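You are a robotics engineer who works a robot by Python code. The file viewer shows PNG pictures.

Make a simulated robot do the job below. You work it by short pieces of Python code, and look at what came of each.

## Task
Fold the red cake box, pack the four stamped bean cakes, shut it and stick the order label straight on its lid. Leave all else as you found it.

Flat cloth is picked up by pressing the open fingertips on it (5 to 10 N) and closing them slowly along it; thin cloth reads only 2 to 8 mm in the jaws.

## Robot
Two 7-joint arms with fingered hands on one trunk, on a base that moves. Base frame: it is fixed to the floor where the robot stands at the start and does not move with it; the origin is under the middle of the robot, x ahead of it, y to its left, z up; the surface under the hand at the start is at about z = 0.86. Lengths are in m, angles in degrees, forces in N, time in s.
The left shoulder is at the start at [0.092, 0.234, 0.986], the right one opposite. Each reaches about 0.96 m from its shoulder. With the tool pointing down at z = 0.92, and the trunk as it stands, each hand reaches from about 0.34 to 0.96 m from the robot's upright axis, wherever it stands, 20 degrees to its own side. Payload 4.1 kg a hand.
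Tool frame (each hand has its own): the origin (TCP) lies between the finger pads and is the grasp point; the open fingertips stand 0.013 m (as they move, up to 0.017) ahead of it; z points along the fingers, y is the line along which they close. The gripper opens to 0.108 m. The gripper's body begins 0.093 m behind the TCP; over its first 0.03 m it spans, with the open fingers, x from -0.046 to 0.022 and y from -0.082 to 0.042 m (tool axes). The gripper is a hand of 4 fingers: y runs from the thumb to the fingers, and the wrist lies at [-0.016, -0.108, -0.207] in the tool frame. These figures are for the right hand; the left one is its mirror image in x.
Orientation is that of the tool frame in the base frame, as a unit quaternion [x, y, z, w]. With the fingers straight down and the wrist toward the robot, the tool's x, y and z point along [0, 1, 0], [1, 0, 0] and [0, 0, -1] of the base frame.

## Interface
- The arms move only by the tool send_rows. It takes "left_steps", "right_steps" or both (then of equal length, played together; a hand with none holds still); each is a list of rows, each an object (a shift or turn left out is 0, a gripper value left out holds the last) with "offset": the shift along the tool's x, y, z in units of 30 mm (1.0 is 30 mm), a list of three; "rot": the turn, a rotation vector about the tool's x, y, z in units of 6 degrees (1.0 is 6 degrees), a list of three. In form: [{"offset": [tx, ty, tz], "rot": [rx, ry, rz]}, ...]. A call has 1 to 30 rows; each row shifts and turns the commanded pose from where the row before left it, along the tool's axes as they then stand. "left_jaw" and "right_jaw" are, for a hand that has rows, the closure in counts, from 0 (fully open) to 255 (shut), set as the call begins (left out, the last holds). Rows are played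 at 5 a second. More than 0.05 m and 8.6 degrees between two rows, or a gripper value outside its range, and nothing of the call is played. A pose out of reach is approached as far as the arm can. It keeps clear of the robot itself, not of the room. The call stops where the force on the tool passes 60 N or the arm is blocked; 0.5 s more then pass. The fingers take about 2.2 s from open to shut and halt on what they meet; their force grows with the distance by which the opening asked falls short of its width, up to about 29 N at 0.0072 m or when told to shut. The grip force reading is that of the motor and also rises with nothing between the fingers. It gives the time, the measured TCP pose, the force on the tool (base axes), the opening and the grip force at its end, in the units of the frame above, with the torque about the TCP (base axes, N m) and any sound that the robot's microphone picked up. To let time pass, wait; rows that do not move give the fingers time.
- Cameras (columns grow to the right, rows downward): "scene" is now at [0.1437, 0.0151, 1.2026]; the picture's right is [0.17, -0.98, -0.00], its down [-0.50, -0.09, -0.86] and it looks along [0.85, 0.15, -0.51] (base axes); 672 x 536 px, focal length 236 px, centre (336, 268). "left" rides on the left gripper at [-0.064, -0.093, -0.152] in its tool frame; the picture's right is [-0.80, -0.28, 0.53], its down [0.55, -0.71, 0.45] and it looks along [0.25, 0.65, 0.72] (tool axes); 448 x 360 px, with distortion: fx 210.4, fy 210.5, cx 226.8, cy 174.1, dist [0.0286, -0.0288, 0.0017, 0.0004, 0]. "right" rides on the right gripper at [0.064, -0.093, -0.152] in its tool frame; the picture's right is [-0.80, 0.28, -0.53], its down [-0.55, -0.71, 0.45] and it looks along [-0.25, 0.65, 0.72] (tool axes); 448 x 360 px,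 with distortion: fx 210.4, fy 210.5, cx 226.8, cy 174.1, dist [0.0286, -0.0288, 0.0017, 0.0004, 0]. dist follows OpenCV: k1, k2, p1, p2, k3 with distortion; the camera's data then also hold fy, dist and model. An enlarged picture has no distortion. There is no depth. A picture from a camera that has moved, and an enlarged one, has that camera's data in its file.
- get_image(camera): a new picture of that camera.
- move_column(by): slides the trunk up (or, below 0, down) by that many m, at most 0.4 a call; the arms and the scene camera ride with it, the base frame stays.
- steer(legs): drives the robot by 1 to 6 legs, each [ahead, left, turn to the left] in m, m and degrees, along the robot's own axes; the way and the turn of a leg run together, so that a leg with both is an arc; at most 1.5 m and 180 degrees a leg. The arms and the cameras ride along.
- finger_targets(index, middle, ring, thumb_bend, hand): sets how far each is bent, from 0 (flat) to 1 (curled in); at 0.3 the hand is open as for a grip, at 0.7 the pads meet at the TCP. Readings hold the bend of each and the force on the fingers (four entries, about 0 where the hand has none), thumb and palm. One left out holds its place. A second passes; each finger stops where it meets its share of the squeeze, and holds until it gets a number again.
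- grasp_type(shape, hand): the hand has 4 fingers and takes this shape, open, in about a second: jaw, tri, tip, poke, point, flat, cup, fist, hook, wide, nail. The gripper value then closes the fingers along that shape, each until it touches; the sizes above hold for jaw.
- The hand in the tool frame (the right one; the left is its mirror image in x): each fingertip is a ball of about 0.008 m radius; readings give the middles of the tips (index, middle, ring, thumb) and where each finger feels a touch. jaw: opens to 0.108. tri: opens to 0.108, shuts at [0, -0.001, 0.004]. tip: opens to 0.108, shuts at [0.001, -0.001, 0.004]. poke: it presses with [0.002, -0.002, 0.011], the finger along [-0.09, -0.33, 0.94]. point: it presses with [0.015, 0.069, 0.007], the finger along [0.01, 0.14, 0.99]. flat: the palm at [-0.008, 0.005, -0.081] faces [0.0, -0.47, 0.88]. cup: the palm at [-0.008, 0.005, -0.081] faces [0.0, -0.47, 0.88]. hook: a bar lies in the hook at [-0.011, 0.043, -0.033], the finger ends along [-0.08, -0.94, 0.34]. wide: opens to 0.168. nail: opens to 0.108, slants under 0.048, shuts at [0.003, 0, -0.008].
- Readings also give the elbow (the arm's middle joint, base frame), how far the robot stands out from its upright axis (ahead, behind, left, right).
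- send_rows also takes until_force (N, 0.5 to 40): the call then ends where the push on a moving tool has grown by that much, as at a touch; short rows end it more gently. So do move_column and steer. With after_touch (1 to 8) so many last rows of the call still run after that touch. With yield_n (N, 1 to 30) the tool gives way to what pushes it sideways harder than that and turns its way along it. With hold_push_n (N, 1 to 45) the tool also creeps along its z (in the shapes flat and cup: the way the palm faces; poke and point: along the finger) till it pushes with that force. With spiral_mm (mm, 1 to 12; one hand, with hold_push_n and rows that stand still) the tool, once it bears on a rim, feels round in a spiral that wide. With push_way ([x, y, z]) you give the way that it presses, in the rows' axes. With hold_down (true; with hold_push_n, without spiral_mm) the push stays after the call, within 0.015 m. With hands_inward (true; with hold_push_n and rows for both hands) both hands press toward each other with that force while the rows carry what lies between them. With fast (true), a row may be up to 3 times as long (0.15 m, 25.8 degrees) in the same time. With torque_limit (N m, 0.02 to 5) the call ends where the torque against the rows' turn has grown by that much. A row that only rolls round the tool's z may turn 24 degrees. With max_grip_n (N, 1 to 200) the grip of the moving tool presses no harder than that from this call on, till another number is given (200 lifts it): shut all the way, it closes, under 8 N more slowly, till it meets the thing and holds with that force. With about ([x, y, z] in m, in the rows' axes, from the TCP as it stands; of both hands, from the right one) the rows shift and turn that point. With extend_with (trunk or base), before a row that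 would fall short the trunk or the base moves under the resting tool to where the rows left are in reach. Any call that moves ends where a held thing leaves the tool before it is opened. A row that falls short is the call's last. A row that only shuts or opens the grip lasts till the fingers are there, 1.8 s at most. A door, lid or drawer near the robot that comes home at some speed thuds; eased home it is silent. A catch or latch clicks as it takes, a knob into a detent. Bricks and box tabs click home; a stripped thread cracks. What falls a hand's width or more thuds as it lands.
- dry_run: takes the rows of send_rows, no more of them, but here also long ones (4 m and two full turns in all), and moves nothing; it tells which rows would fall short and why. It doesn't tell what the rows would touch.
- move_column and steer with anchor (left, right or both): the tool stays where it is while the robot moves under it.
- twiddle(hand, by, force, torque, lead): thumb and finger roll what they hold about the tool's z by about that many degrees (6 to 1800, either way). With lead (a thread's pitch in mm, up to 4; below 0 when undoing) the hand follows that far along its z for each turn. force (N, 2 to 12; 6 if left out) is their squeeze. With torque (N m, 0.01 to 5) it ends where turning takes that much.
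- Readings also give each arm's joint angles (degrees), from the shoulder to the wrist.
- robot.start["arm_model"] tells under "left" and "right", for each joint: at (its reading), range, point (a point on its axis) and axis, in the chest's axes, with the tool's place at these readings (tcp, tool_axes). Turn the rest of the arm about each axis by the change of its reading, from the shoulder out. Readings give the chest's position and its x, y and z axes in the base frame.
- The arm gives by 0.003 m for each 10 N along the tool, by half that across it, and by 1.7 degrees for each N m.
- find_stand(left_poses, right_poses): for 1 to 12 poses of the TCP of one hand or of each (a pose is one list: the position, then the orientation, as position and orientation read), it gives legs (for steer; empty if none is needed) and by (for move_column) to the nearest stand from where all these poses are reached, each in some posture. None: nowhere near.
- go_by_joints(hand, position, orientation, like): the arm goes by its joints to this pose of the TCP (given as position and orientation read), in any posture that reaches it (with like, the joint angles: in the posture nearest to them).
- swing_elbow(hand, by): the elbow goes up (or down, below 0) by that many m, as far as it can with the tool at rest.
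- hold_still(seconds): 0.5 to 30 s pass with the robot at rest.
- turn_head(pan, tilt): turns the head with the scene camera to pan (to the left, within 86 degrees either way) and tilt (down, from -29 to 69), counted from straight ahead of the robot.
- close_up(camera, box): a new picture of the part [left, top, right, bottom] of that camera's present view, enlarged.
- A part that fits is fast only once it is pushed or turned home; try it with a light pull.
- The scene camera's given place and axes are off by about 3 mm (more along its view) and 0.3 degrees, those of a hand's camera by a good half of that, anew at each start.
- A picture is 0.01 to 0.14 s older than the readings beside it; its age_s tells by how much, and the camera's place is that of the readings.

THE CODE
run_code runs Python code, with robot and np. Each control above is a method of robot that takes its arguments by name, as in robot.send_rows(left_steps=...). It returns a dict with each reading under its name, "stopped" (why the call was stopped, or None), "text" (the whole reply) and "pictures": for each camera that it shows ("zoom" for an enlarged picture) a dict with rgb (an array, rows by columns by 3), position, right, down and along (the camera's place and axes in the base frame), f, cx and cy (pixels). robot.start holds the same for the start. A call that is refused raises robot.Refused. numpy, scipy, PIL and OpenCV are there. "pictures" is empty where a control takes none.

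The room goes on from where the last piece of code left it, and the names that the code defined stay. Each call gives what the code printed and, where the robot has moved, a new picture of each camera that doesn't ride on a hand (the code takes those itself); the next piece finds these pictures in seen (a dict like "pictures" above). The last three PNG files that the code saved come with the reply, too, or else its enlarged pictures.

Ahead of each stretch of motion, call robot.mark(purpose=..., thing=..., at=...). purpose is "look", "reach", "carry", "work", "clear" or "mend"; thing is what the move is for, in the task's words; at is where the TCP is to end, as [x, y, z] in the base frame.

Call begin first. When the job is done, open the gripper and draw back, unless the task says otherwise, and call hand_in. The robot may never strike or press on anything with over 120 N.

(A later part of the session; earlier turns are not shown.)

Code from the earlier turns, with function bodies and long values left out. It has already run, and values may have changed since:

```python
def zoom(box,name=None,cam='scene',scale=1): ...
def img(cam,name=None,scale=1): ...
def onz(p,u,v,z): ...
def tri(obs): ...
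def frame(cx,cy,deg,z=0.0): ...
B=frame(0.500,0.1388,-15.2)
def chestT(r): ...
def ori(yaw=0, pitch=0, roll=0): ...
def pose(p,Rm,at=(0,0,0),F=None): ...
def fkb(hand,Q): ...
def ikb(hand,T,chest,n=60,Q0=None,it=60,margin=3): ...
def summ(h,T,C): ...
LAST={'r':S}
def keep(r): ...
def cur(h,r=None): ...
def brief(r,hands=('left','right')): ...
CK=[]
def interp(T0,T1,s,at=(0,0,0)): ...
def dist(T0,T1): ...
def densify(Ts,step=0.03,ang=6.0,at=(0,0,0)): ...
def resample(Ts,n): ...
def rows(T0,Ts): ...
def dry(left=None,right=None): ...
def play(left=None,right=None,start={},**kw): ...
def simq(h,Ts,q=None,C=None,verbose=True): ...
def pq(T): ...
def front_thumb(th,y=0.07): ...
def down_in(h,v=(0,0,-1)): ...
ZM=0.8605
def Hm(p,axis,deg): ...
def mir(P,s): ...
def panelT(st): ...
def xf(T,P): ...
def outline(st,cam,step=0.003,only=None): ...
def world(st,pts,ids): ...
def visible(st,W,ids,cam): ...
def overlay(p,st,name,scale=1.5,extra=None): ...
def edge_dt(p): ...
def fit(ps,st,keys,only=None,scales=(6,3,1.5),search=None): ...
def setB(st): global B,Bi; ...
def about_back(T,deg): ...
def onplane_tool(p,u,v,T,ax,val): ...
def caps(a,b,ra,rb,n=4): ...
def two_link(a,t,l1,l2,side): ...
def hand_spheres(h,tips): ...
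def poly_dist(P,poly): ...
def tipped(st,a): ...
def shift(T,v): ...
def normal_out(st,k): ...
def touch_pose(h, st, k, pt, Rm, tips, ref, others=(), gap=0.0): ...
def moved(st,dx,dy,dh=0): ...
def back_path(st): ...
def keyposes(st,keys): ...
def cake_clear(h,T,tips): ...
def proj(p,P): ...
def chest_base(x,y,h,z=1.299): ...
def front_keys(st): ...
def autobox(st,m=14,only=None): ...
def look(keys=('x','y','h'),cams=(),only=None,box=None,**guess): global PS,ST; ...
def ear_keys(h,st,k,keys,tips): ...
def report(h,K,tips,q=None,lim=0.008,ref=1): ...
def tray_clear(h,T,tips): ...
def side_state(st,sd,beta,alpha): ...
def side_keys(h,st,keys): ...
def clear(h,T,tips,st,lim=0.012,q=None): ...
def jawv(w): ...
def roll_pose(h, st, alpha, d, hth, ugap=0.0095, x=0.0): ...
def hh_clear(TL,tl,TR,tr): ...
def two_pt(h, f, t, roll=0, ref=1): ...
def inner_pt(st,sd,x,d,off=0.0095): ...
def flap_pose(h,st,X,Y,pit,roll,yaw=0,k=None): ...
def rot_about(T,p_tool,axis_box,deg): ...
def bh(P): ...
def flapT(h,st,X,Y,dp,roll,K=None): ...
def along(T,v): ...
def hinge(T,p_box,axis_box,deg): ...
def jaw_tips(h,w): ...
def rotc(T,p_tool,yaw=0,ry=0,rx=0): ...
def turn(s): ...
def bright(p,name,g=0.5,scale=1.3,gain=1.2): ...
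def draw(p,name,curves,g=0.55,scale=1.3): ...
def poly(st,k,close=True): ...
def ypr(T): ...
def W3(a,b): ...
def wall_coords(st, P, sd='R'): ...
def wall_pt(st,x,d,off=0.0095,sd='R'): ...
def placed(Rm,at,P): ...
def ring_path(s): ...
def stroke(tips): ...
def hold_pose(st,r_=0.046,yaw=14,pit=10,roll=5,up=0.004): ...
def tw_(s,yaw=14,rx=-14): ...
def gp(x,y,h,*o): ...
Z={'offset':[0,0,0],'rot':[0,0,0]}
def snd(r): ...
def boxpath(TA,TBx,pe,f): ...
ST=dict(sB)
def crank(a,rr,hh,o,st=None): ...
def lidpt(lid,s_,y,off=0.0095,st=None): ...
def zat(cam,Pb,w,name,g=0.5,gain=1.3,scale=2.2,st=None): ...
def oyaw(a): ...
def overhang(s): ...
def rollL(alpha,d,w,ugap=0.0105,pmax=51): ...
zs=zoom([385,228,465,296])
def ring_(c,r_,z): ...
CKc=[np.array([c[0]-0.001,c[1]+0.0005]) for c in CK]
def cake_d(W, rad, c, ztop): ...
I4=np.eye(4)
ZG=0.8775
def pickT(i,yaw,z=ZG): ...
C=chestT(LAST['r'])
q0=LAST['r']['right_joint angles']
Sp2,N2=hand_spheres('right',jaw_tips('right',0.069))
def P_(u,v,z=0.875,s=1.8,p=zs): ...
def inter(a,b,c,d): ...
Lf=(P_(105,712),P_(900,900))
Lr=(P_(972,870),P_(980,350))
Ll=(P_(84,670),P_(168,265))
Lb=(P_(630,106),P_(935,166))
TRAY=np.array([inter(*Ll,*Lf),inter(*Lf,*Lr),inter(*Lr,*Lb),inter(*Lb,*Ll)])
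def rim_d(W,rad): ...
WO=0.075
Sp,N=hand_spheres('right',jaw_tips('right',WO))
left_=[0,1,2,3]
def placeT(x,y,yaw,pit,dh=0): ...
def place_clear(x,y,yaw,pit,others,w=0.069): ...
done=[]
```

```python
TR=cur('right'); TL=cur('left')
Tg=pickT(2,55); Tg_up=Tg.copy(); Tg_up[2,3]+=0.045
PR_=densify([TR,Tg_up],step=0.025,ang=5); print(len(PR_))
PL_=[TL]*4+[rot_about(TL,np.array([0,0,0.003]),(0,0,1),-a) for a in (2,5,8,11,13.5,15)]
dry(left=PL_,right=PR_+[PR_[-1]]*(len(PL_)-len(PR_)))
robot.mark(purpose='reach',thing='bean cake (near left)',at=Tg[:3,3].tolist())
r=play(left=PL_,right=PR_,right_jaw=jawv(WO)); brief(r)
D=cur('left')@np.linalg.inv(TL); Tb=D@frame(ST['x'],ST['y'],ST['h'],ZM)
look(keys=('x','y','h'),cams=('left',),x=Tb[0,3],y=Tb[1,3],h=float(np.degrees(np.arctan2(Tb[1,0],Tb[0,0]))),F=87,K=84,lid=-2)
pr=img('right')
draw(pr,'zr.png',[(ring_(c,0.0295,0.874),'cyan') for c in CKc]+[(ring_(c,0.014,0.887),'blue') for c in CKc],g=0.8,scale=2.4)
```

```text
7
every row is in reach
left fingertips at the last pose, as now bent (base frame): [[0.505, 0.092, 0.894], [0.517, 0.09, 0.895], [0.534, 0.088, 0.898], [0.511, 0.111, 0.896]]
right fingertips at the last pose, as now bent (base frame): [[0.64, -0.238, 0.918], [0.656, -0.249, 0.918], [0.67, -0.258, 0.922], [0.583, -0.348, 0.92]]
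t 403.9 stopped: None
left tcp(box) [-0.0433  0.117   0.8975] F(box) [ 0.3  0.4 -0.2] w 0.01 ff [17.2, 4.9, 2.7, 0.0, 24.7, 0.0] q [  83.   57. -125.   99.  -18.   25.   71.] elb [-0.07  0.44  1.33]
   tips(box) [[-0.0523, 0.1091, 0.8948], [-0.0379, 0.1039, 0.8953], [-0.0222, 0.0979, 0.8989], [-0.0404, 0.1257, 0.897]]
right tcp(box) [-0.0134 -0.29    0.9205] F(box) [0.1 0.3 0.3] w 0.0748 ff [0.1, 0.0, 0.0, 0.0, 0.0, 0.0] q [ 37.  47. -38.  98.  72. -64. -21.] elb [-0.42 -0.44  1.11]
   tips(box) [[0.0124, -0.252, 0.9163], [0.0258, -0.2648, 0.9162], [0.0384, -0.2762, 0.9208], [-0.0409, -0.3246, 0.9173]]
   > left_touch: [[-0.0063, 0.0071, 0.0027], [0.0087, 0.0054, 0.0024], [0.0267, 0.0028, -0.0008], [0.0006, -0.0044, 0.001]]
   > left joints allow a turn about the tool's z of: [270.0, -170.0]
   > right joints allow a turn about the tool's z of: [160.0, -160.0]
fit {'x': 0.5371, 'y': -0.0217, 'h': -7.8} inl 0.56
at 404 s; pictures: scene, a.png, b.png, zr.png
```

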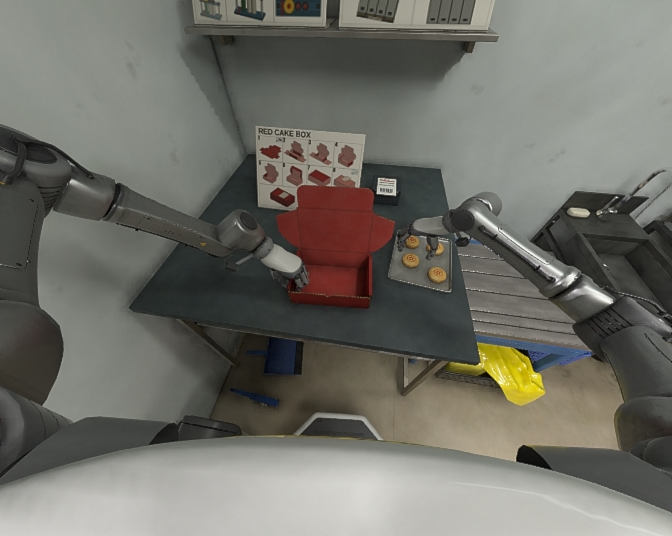

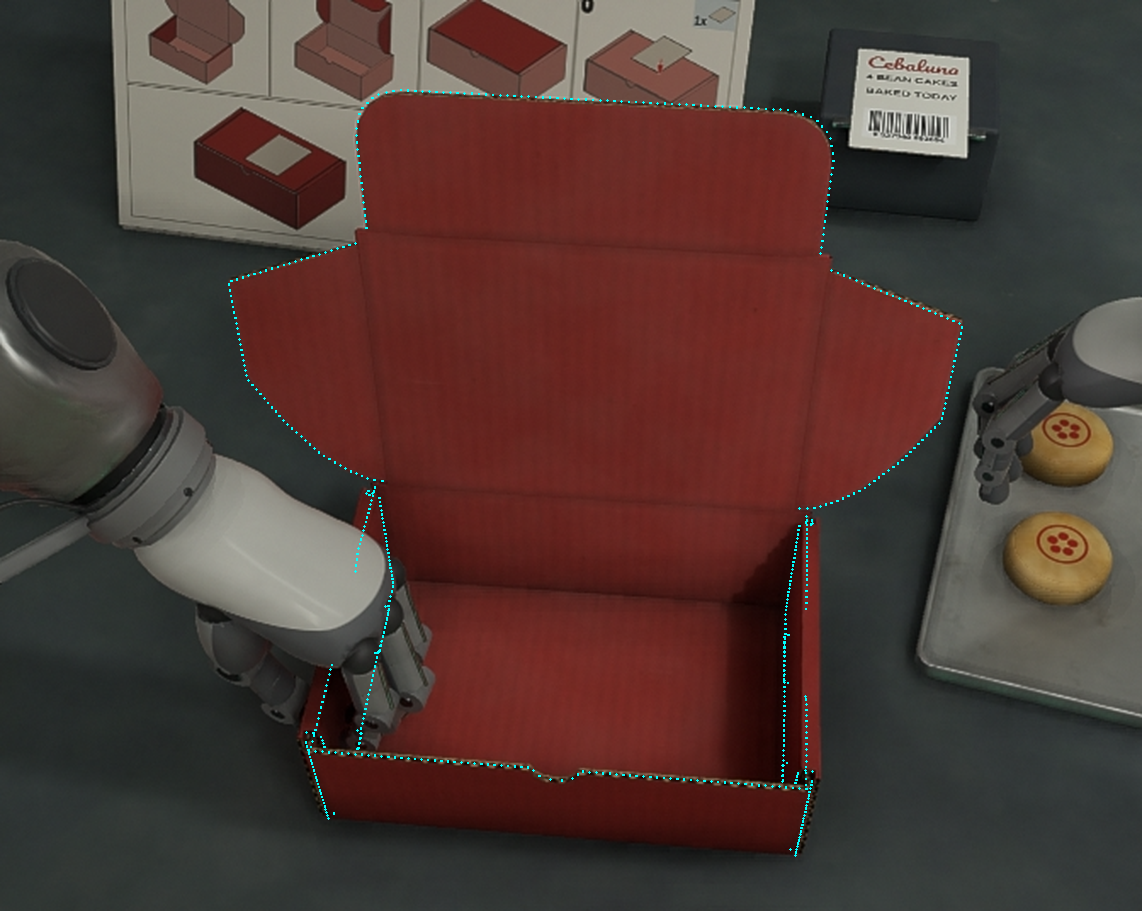

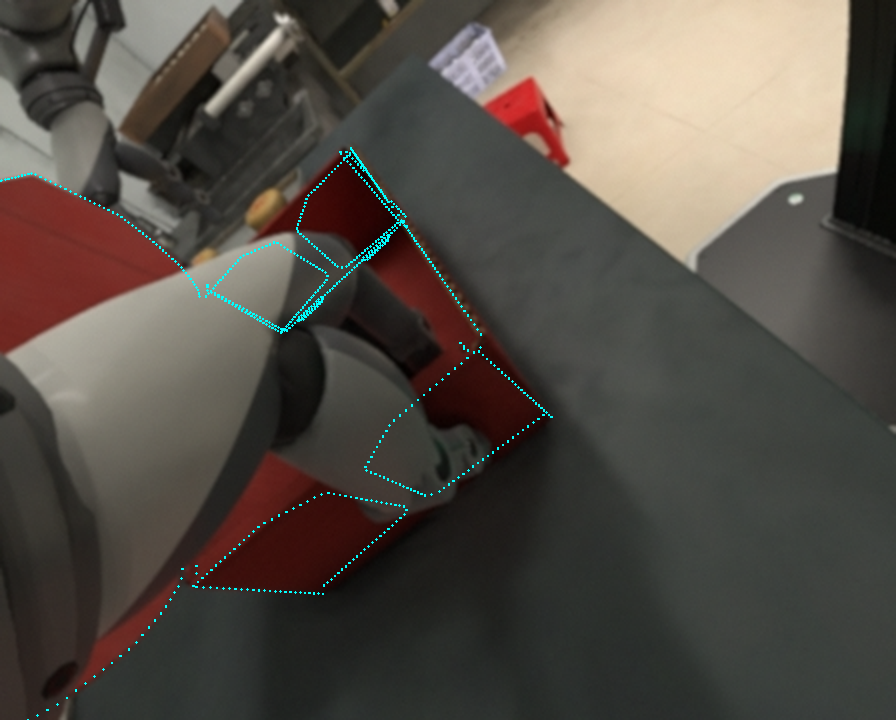

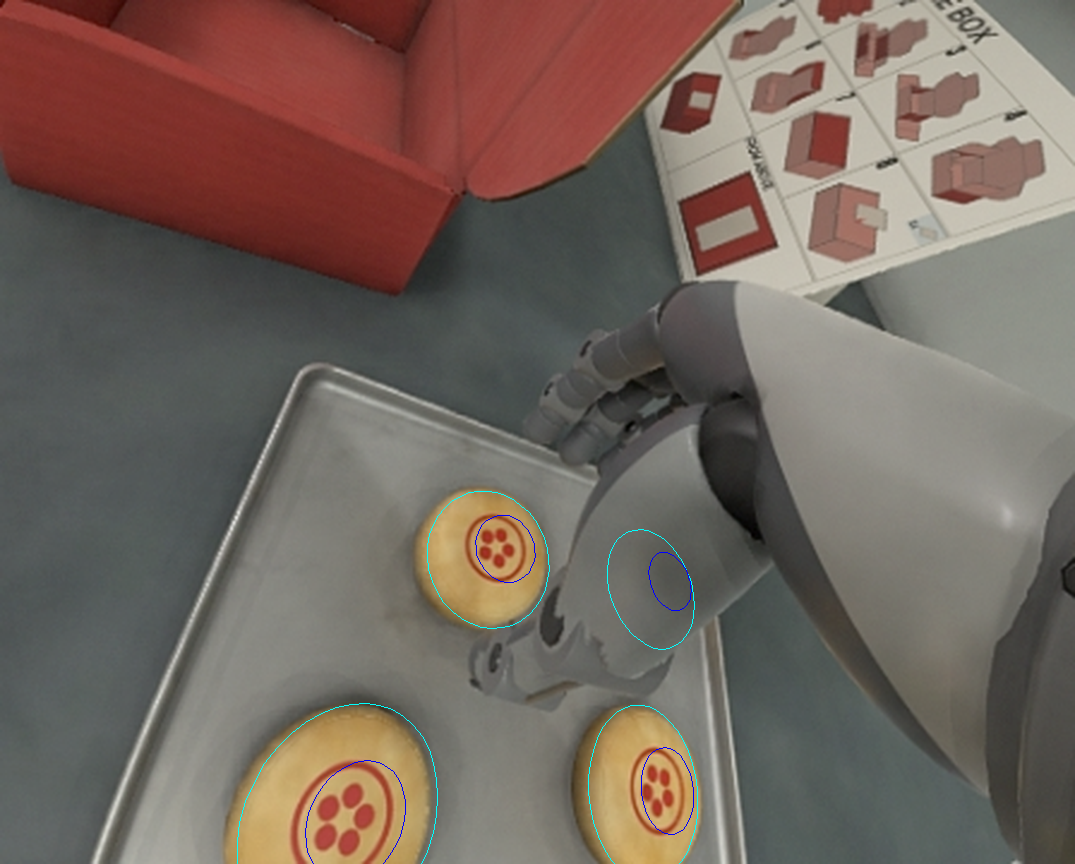

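```python
o2=[(pr,496/2.4,548/2.4),(PS[0],1063/1.7,545/1.7)]; o3=[(pr,342/2.4,818/2.4),(zs,790/1.8,636/1.8)]; o1=[(pr,658/2.4,790/2.4),(zs,760/1.8,255/1.8)]
for i,o in ((2,o2),(3,o3),(1,o1)):
    X,e=tri(o); print(i,X.round(4),np.round(e,4),CKc[i].round(4),[onz(p,u,v,0.886)[:2].round(4) for p,u,v in o])
print(onz(PS[0],1067/1.7,430/1.7,0.886),CKc[0])
```

```text
2 [ 0.6098 -0.2939  0.8896] [0.0021 0.0021] [ 0.6139 -0.2946] [array([ 0.6095, -0.294 ]), array([ 0.6153, -0.2954])]
3 [ 0.5427 -0.3622  0.8965] [0.001 0.001] [ 0.5485 -0.3663] [array([ 0.5444, -0.3649]), array([ 0.5509, -0.3675])]
1 [ 0.6594 -0.3925  0.8927] [0.0025 0.0025] [ 0.6661 -0.3958] [array([ 0.6618, -0.3945]), array([ 0.6689, -0.3972])]
[ 0.7031 -0.3194  0.886 ] [ 0.7032 -0.3198]
at 404 s; pictures: none, as the robot has not moved
```

```python
CKc=[c+np.array([-0.0035,0.0005]) for c in CKc]
TR=cur('right'); TL=cur('left')
Tg=pickT(2,55); Tg1=Tg.copy(); Tg1[2,3]+=0.022
l1=shift(TL,(0,0,0.002)); l2=shift(TL,(0,0,0.068)); l3=pose((-0.07,0.185,ZM+0.135),ori(-68,5))
PL_=[shift(TL,(0,0,0.0005)),shift(TL,(0,0,0.001)),l1]+densify([l1,l2],step=0.023)+densify([l2,l3],step=0.022,ang=7)
PR_=densify([TR,Tg1],step=0.008)+densify([Tg1,Tg],step=0.005)
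print(len(PL_),len(PR_)); Q=simq('left',PL_); 
r=play(left=PL_,right=PR_,left_jaw=jawv(0.04)); brief(r); print(snd(r), r['left_elbow'])
pr=img('right')
draw(pr,'zr.png',[(ring_(c,0.0295,0.874),'cyan') for c in CKc],g=0.8,scale=2.4)
look(keys=('x','y','h','F','K','lid'),cams=('left',))
```

```text
11 8
    [  83.   57. -125.   98.  -18.   26.   71.] [-0.17  0.42  1.33]
    [  83.   57. -125.   98.  -18.   26.   71.] [-0.17  0.42  1.33]
    [  83.   57. -125.   98.  -18.   26.   71.] [-0.17  0.42  1.33]
    [  86.   58. -126.  100.  -18.   26.   73.] [-0.17  0.42  1.35]
    [  89.   60. -127.  102.  -18.   27.   75.] [-0.18  0.42  1.37]
    [  92.   61. -127.  103.  -18.   28.   76.] [-0.18  0.42  1.38]
    [  91.   65. -128.  107.  -18.   25.   78.] [-0.2   0.44  1.39]
    [  91.   68. -128.  110.  -17.   21.   80.] [-0.22  0.46  1.39]
    [  91.   72. -128.  113.  -17.   17.   82.] [-0.24  0.48  1.39]
    [  90.   76. -128.  116.  -16.   14.   83.] [-0.26  0.49  1.4 ]
    [  90.   80. -128.  119.  -15.   10.   85.] [-0.28  0.5   1.4 ]
    [  90.   80. -128.  119.  -15.   10.   85.] [-0.28  0.5   1.4 ]
t 407.2 stopped: None
left tcp(box) [-0.0701  0.1863  0.9947] F(box) [-0.   0.2 -0.5] w 0.0408 ff [0.0, 0.0, 0.0, 0.0, 0.0, 0.0] q [  90.   80. -128.  119.  -16.   10.   85.] elb [-0.29  0.5   1.4 ]
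   tips(box) [[-0.0683, 0.1573, 0.9932], [-0.0516, 0.1631, 0.9931], [-0.0346, 0.1699, 0.9976], [-0.0792, 0.2127, 0.9897]]
right tcp(box) [ 0.1093 -0.2592  0.8787] F(box) [ 0.6 -0.4  0.3] w 0.0748 ff [0.1, 0.0, 0.0, 0.0, 0.0, 0.0] q [ 35.  45. -39.  95.  71. -60. -24.] elb [-0.23 -0.52  1.1 ]
   tips(box) [[0.1224, -0.2151, 0.8748], [0.139, -0.2233, 0.8746], [0.1545, -0.2304, 0.8792], [0.0936, -0.3004, 0.8752]]
   > left joints allow a turn about the tool's z of: [360.0, -140.0]
   > right joints allow a turn about the tool's z of: [230.0, -160.0]
[] [0.3174, 0.5172, 1.3985]
fit {'x': 0.5207, 'y': -0.0224, 'h': -13.5, 'F': 88.3, 'K': 79.6, 'lid': 3.7} inl 0.67
at 407 s; pictures: scene, zr.png, a.png, b.png
```

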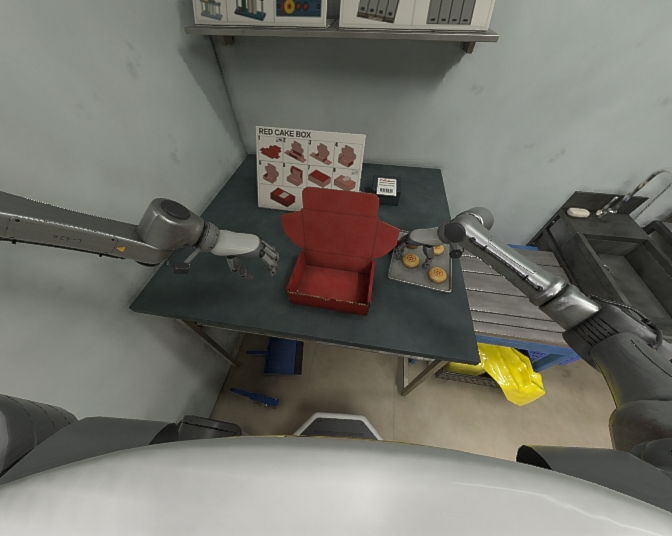

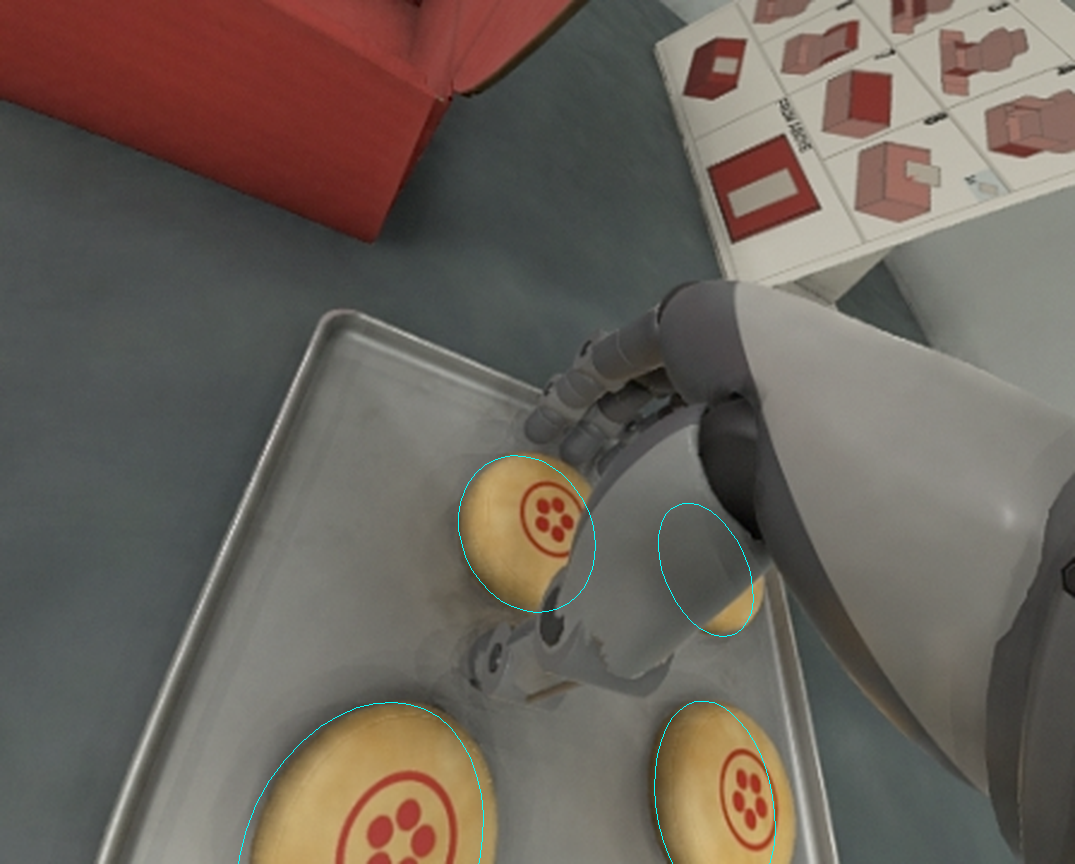

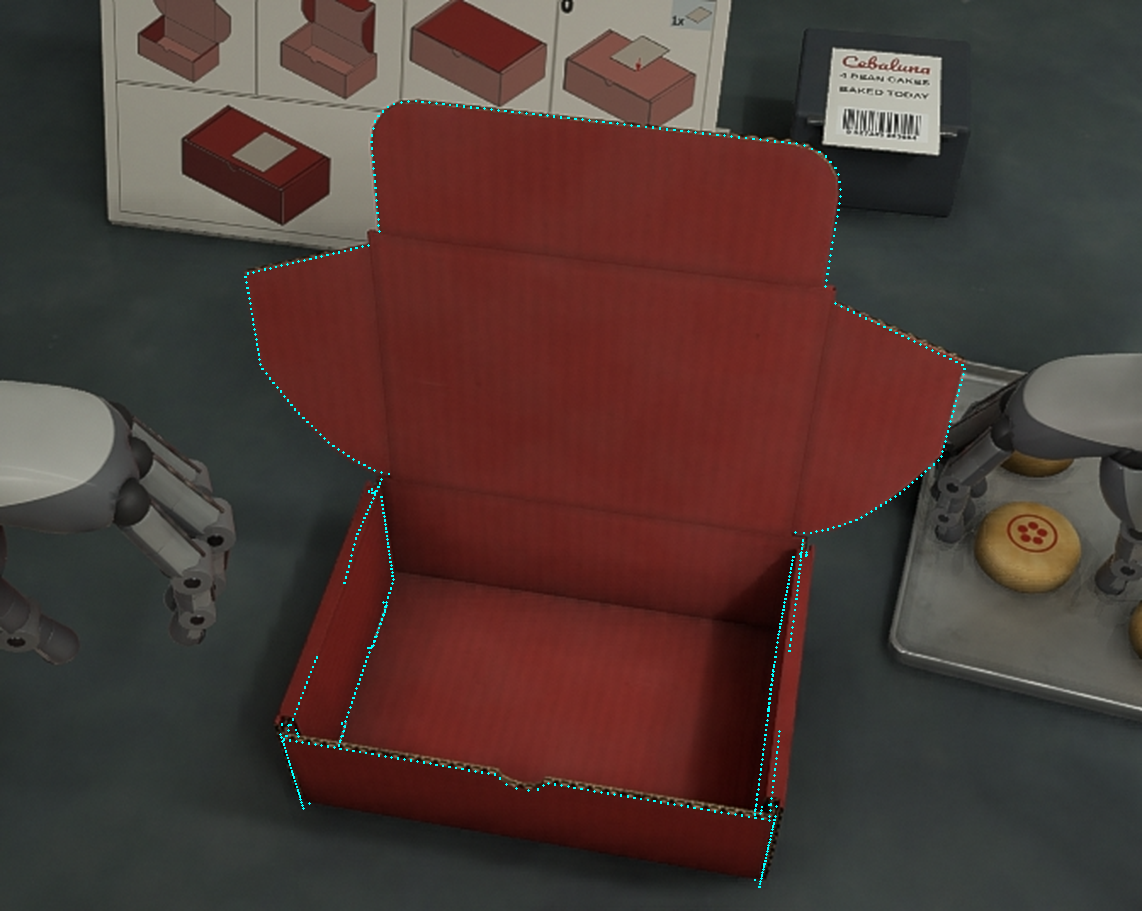

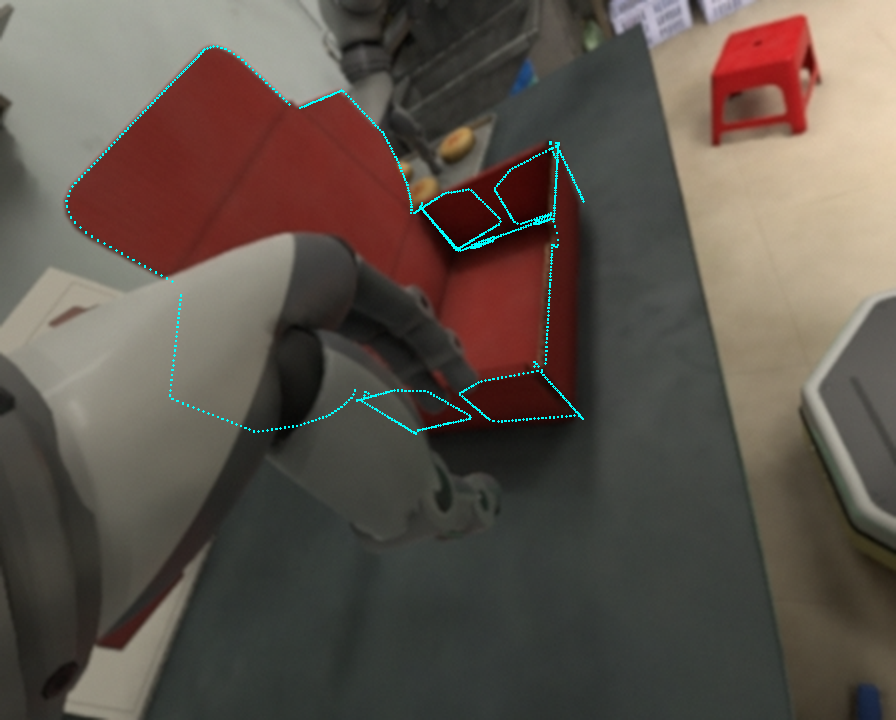

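```python
look(keys=('x','y','h','lid'),cams=('left',),F=86,K=84)
robot.mark(purpose='reach',thing='bean cake (near left)',at=Tg[:3,3].tolist())
r=keep(robot.send_rows(right_steps=[Z]*3,right_jaw=255,max_grip_n=6)); brief(r); print(r['right_gripper_force'])
PLACES=[(0.029,0.044,85,8),(-0.038,0.045,82,8),(0.029,-0.046,86,-10),(-0.038,-0.046,82,-10)]
def carry_path(T0,k):
    x,y,yaw,pit=PLACES[k]; c0=bh(T0[:3,3]); y0=ypr(T0)[0]
    a=shift(T0,(0,0,0.028))
    yb=min(c0[1],-0.25)
    b=pose((min(c0[0],0.06)+0.3*max(c0[0]-0.06,0),yb-0.012,ZM+0.075),ori(y0+(yaw-y0)*0.3,0))
    c=pose((min(x,0.01),-0.205,ZM+0.108),ori(y0+(yaw-y0)*0.75,0))
    d=pose((min(x,0.02),y-0.03 if y>0 else y-0.015,ZM+0.108),ori(yaw,pit*0.6))
    e=placeT(x,y,yaw,pit,0.062); f=placeT(x,y,yaw,pit,0.012); g=placeT(x,y,yaw,pit,0)
    return [a,b,c,d,e,f,g]
def chk(Ts,w,cake=True):
    q=LAST['r']['right_joint angles']; C=chestT(LAST['r']); worst=[]
    for T in densify(Ts,step=0.015):
        Q,el=ikb('right',T,C,Q0=[q],it=25); 
        if not len(Q): print('IK lost',bh(T[:3,3])); continue
        q=Q[0]; cl=[c for c in clear('right',T,jaw_tips('right',w),ST,0.012,q=q) if c[1] not in('floor','table')]
        if cl: worst.append((cl[0],bh(T[:3,3]).round(3).tolist()))
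    worst.sort(key=lambda a:a[0][0]); print(worst[:5],q.round())
KP=carry_path(cur('right'),0); chk([cur('right')]+KP,0.059)
```

```text
fit {'x': 0.524, 'y': -0.0228, 'h': -13.6, 'lid': -1.3} inl 0.66
t 409.1 stopped: None
left tcp(box) [-0.076   0.1823  0.9946] F(box) [ 0.3 -0.4 -0.1] w 0.0408 ff [0.0, 0.0, 0.0, 0.0, 0.0, 0.0] q [  90.   80. -128.  119.  -16.   10.   85.] elb [-0.33  0.48  1.4 ]
   tips(box) [[-0.0713, 0.1537, 0.9931], [-0.0552, 0.1611, 0.993], [-0.039, 0.1696, 0.9975], [-0.0877, 0.2077, 0.9896]]
right tcp(box) [ 0.1459 -0.243   0.8799] F(box) [-0.3  0.2  0.3] w 0.0522 ff [3.0, 2.8, 0.2, 0.0, 5.8, 0.0] q [ 35.  45. -39.  95.  71. -60. -24.] elb [-0.17 -0.54  1.1 ]
   tips(box) [[0.1492, -0.2104, 0.8761], [0.1674, -0.2151, 0.8763], [0.182, -0.2285, 0.8799], [0.1352, -0.277, 0.8762]]
   > left_mean force: [0.11, 0.04, 0.08]
   > right_mean force: [0.03, 0.01, 0.03]
   > right_touch: [[0.0059, 0.0257, 0.0041], [-0.0088, 0.0276, 0.0031], -, [-0.0045, -0.0293, 0.0029]]
   > right joints allow a turn about the tool's z of: [230.0, -160.0]
6.0
[((4, 'dR', 'ring'), [0.042, -0.229, 0.094]), ((6, 'iL', 'middle'), [0.028, 0.044, 0.022]), ((7, 'dR', 'ring'), [0.032, -0.221, 0.099]), ((7, 'iL', 'middle'), [0.028, 0.044, 0.034]), ((9, 'dR', 'middle'), [0.053, -0.238, 0.089])] [ 40.  22. -53.  98.  56. -57. -13.]
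at 409 s; pictures: scene, a.png, b.png
```

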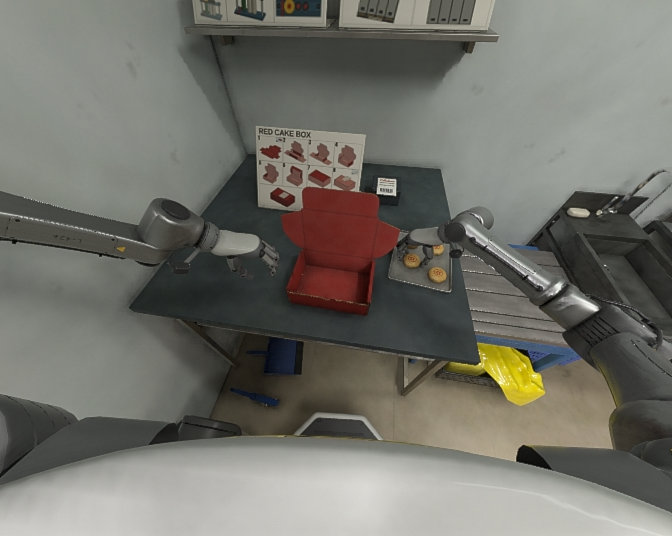

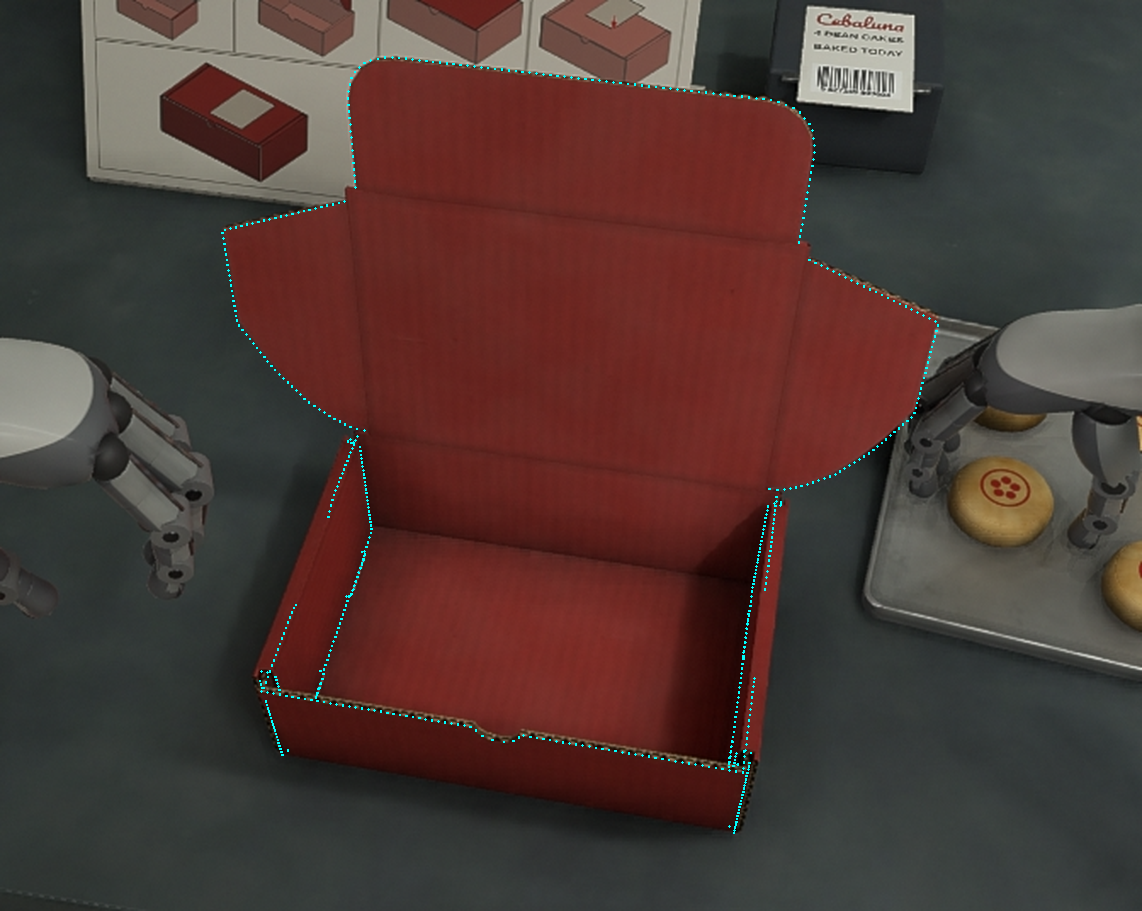

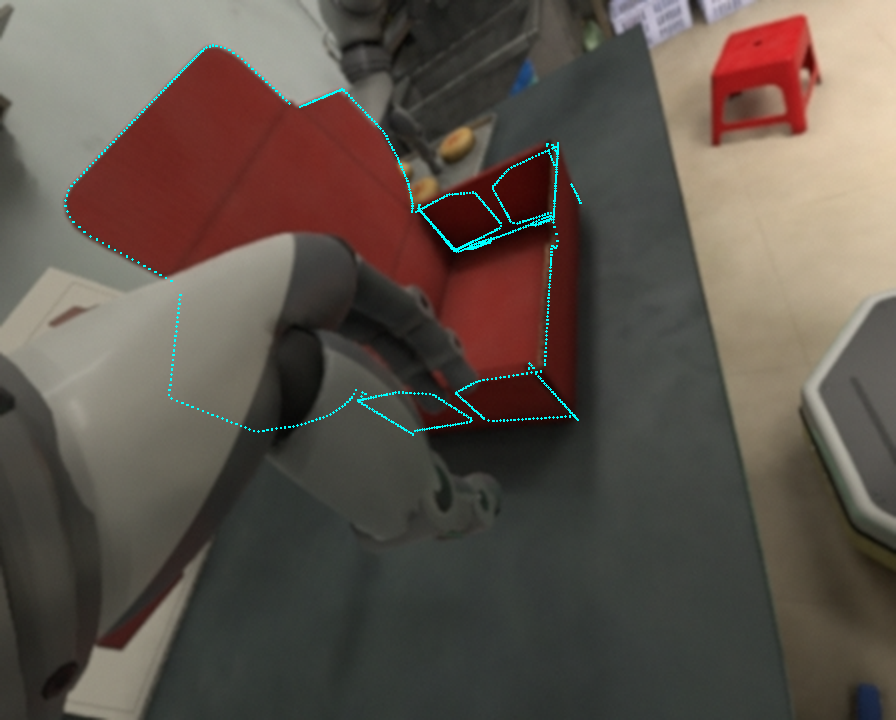

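```python
def chaikin(Ts,n=2):
    for _ in range(n):
        o=[Ts[0]]
        for i,(a,b) in enumerate(zip(Ts[:-1],Ts[1:])):
            if i>0: o.append(interp(a,b,0.25))
            if i<len(Ts)-2: o.append(interp(a,b,0.75))
        Ts=o+[Ts[-1]]
    return Ts
def flow(Ts,step=0.032,ang=7.0,ease=3):
    S=chaikin(Ts); c=np.r_[0,np.cumsum([max(dist(a,b)[0]/step,dist(a,b)[1]/ang,1e-6) for a,b in zip(S[:-1],S[1:])])]
    n=int(np.ceil(c[-1]))+ease-1; v=np.minimum(1,np.minimum(np.arange(1,n+1),np.arange(n,0,-1))/ease)
    while v.sum()<c[-1]: n+=1; v=np.minimum(1,np.minimum(np.arange(1,n+1),np.arange(n,0,-1))/ease)
    out=[]
    for s in np.cumsum(v)/v.sum()*c[-1]:
        i=int(np.clip(np.searchsorted(c,s)-1,0,len(S)-2)); out.append(interp(S[i],S[i+1],min(1,(s-c[i])/(c[i+1]-c[i]))))
    return out
def carry_path(T0,k):
    x,y,yaw,pit=PLACES[k]; c0=bh(T0[:3,3]); y0=ypr(T0)[0]
    a=shift(T0,(0,0,0.04))
    b=pose((0.05+0.25*max(c0[0]-0.05,0),min(c0[1],-0.27)-0.005,ZM+0.08),ori(y0+(yaw-y0)*0.35,0))
    c=pose((min(x,-0.005),-0.215,ZM+0.115),ori(y0+(yaw-y0)*0.8,0))
    d=placeT(x,y,yaw,pit,0.092)
    return [a,b,c,d,placeT(x,y,yaw,pit,0.012)]
def put(k,thing):
    T0=cur('right'); P=flow([T0]+carry_path(T0,k)); g=placeT(*PLACES[k],-0.002)
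    chk([T0]+P+[g],0.056)
    robot.mark(purpose='carry',thing=thing,at=g[:3,3].tolist())
    r=play(right=P)
    if r['stopped']: brief(r,('right',)); return r
    r=play(right=densify([P[-1],g],step=0.0035),start={'right':P[-1]},until_force=2); brief(r,('right',)); print(snd(r)); return r
T0=cur('right'); P=flow([T0]+carry_path(T0,0)); print(len(P)); chk([T0]+P,0.056); print([bh(T[:3,3]).round(3).tolist() for T in P])
```

```text
19
[((8, 'iL', 'middle'), [0.028, 0.044, 0.034]), ((11, 'iL', 'middle'), [0.028, 0.044, 0.044])] [ 41.  22. -52. 100.  56. -58. -12.]
[[0.146, -0.243, 0.03], [0.143, -0.244, 0.049], [0.121, -0.254, 0.066], [0.094, -0.264, 0.075], [0.066, -0.262, 0.085], [0.04, -0.249, 0.095], [0.021, -0.229, 0.104], [0.011, -0.201, 0.109], [0.006, -0.171, 0.112], [0.007, -0.141, 0.114], [0.008, -0.111, 0.114], [0.012, -0.081, 0.114], [0.016, -0.051, 0.114], [0.02, -0.021, 0.111], [0.024, 0.009, 0.105], [0.027, 0.034, 0.091], [0.028, 0.044, 0.064], [0.028, 0.044, 0.044], [0.028, 0.044, 0.034]]
at 409 s; pictures: none, as the robot has not moved
```

```python
r=put(0,'bean cake 1')
look(keys=('x','y','h'),cams=('right',))
```

```text
[((7, 'iL', 'middle'), [0.028, 0.044, 0.02]), ((8, 'iL', 'middle'), [0.028, 0.044, 0.034]), ((11, 'iL', 'middle'), [0.028, 0.044, 0.044])] [ 40.  22. -53.  98.  56. -57. -13.]
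t 415.6 stopped: stopped in row 4 (right hand): the force on the tool changed by as much as was asked; the commanded pose now lies on the row's line, as far along as the tool got
right tcp(box) [0.0302 0.0444 0.8811] F(box) [-0.3 -0.4 -0.5] w 0.051 ff [2.8, 2.8, 0.2, 0.0, 5.7, 0.0] q [ 41.  22. -53.  99.  55. -57. -13.] elb [-0.14 -0.38  1.04]
   tips(box) [[0.0238, 0.0762, 0.8807], [0.0427, 0.0776, 0.8822], [0.0604, 0.0686, 0.885], [0.03, 0.0101, 0.8728]]
   > right_touch: [[0.0074, 0.0257, 0.0041], [-0.0089, 0.0272, 0.0034], -, [-0.0041, -0.0286, 0.0033]]
   > right joints allow a turn about the tool's z of: [90.0, -170.0]
   > stopped in row 4 (right hand): the force on the tool changed by as much as was asked; the commanded pose now lies on the row's line, as far along as the tool got
[]
fit {'x': 0.5235, 'y': -0.0231, 'h': -13.5} inl 0.70
at 416 s; pictures: scene, a.png, b.png
```

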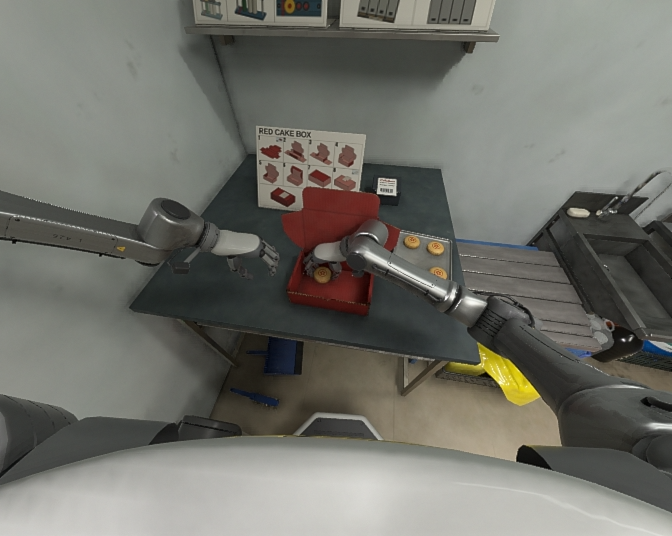

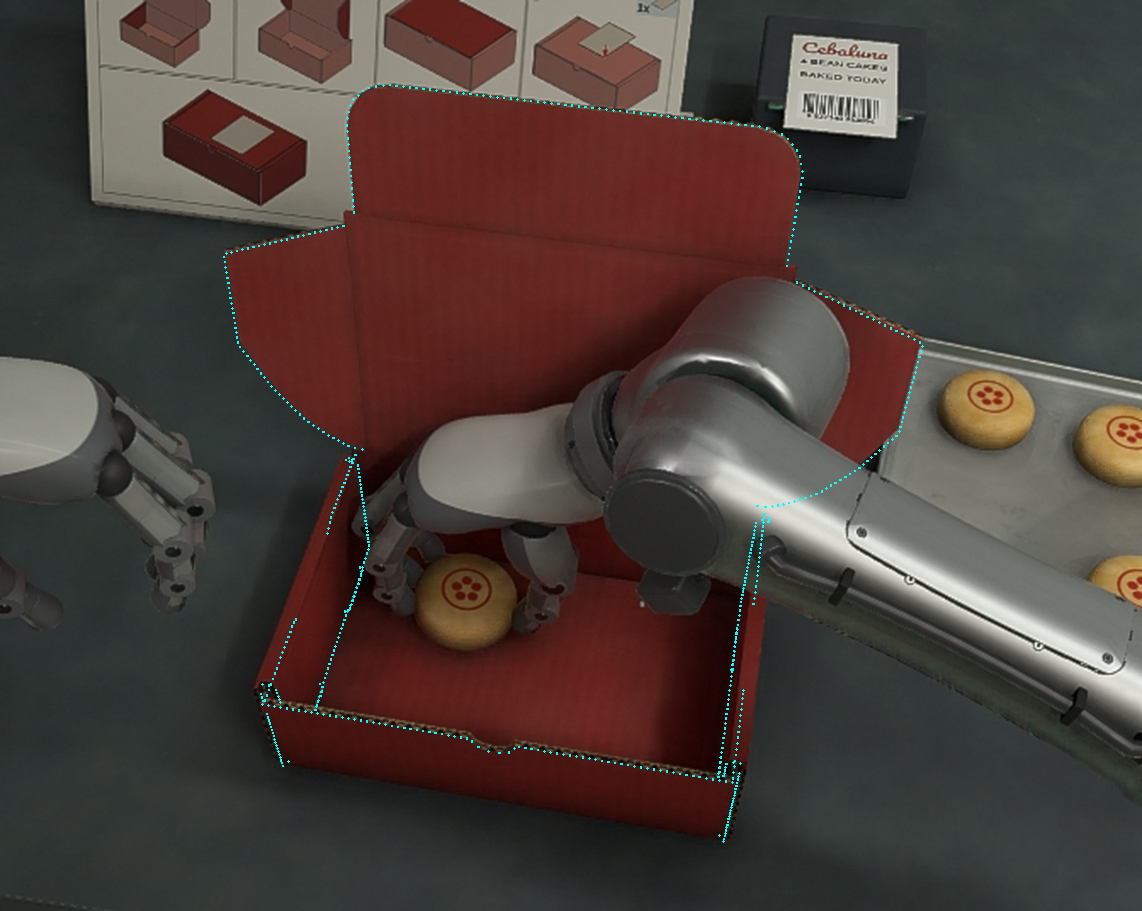

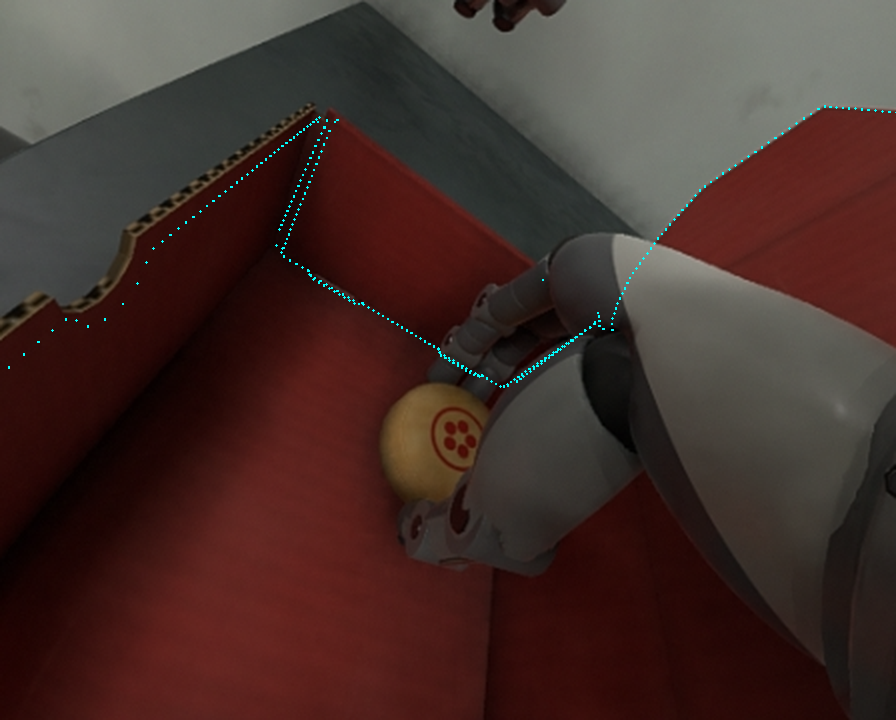

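```python
WO=0.071
def fetch_path(T0,i,yaw,dxy=(0,0)):
    c0=bh(T0[:3,3]); y0,p0,_=ypr(T0); Tg=pickT(i,yaw,ZG-0.0005); Tg[:2,3]+=dxy; cg=bh(Tg[:3,3]); yg=ypr(Tg)[0]
    d=shift(T0,(0,0,0.092))
    c=pose((min(c0[0],-0.005),-0.215,ZM+0.112),ori(y0+(yg-y0)*0.35,0))
    b=pose((0.05+0.4*(cg[0]-0.05),min(cg[1],-0.28),ZM+0.09),ori(y0+(yg-y0)*0.75,0))
    a=shift(Tg,(0,0,0.058)); a2=shift(Tg,(0,0,0.024))
    return [shift(T0,(0,0,0.03)),d,c,b,a,a2],Tg
def fetch(i,yaw,thing,dxy=(0,0)):
    T0=cur('right'); K_,Tg=fetch_path(T0,i,yaw,dxy); P=flow([T0]+K_); chk([T0]+P,WO)
    robot.mark(purpose='reach',thing=thing,at=Tg[:3,3].tolist())
    r=play(right=[T0]+P,right_jaw=jawv(WO))
    if r['stopped']: brief(r,('right',)); return r
    r=play(right=densify([P[-1],Tg],step=0.005),start={'right':P[-1]},until_force=3); brief(r,('right',)); return r
T0=cur('right'); K_,Tg=fetch_path(T0,3,10); P=flow([T0]+K_); print(len(P)); dry(right=P)
r=fetch(3,10,'bean cake 2 (near right)')
pr=img('right'); draw(pr,'zr.png',[(ring_(c,0.029,0.874),'cyan') for c in CKc],g=0.8,scale=2.4)
zs=zoom([280,225,470,320],'z.png',scale=1.8)
```

```text
20
every row is in reach
right fingertips at the last pose, as now bent (base frame): [[0.571, -0.351, 0.894], [0.578, -0.369, 0.895], [0.574, -0.388, 0.899], [0.507, -0.374, 0.896]]
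[((3, 'iL', 'middle'), [0.031, 0.045, 0.031]), ((6, 'iL', 'middle'), [0.031, 0.045, 0.041]), ((8, 'iL', 'middle'), [0.031, 0.045, 0.051]), ((11, 'iL', 'middle'), [0.031, 0.045, 0.062])] [ 17.  48. -29. 115.  33. -67.  29.]
t 423.8 stopped: stopped in row 5 (right hand): the force on the tool changed by as much as was asked; the commanded pose now lies on the row's line, as far along as the tool got
right tcp(box) [ 0.0973 -0.3263  0.8773] F(box) [-0.6  0.6  0.2] w 0.0718 ff [0.0, 0.3, 0.0, 0.1, 0.1, 0.0] q [ 15.  46. -30. 113.  31. -64.  29.] elb [-0.28 -0.58  1.04]
   tips(box) [[0.1333, -0.3018, 0.8722], [0.1418, -0.3184, 0.8733], [0.1491, -0.3339, 0.8768], [0.059, -0.3485, 0.8735]]
   > right joints allow a turn about the tool's z of: [130.0, -210.0]
   > stopped in row 5 (right hand): the force on the tool changed by as much as was asked; the commanded pose now lies on the row's line, as far along as the tool got
at 424 s; pictures: scene, zr.png, z.png
```

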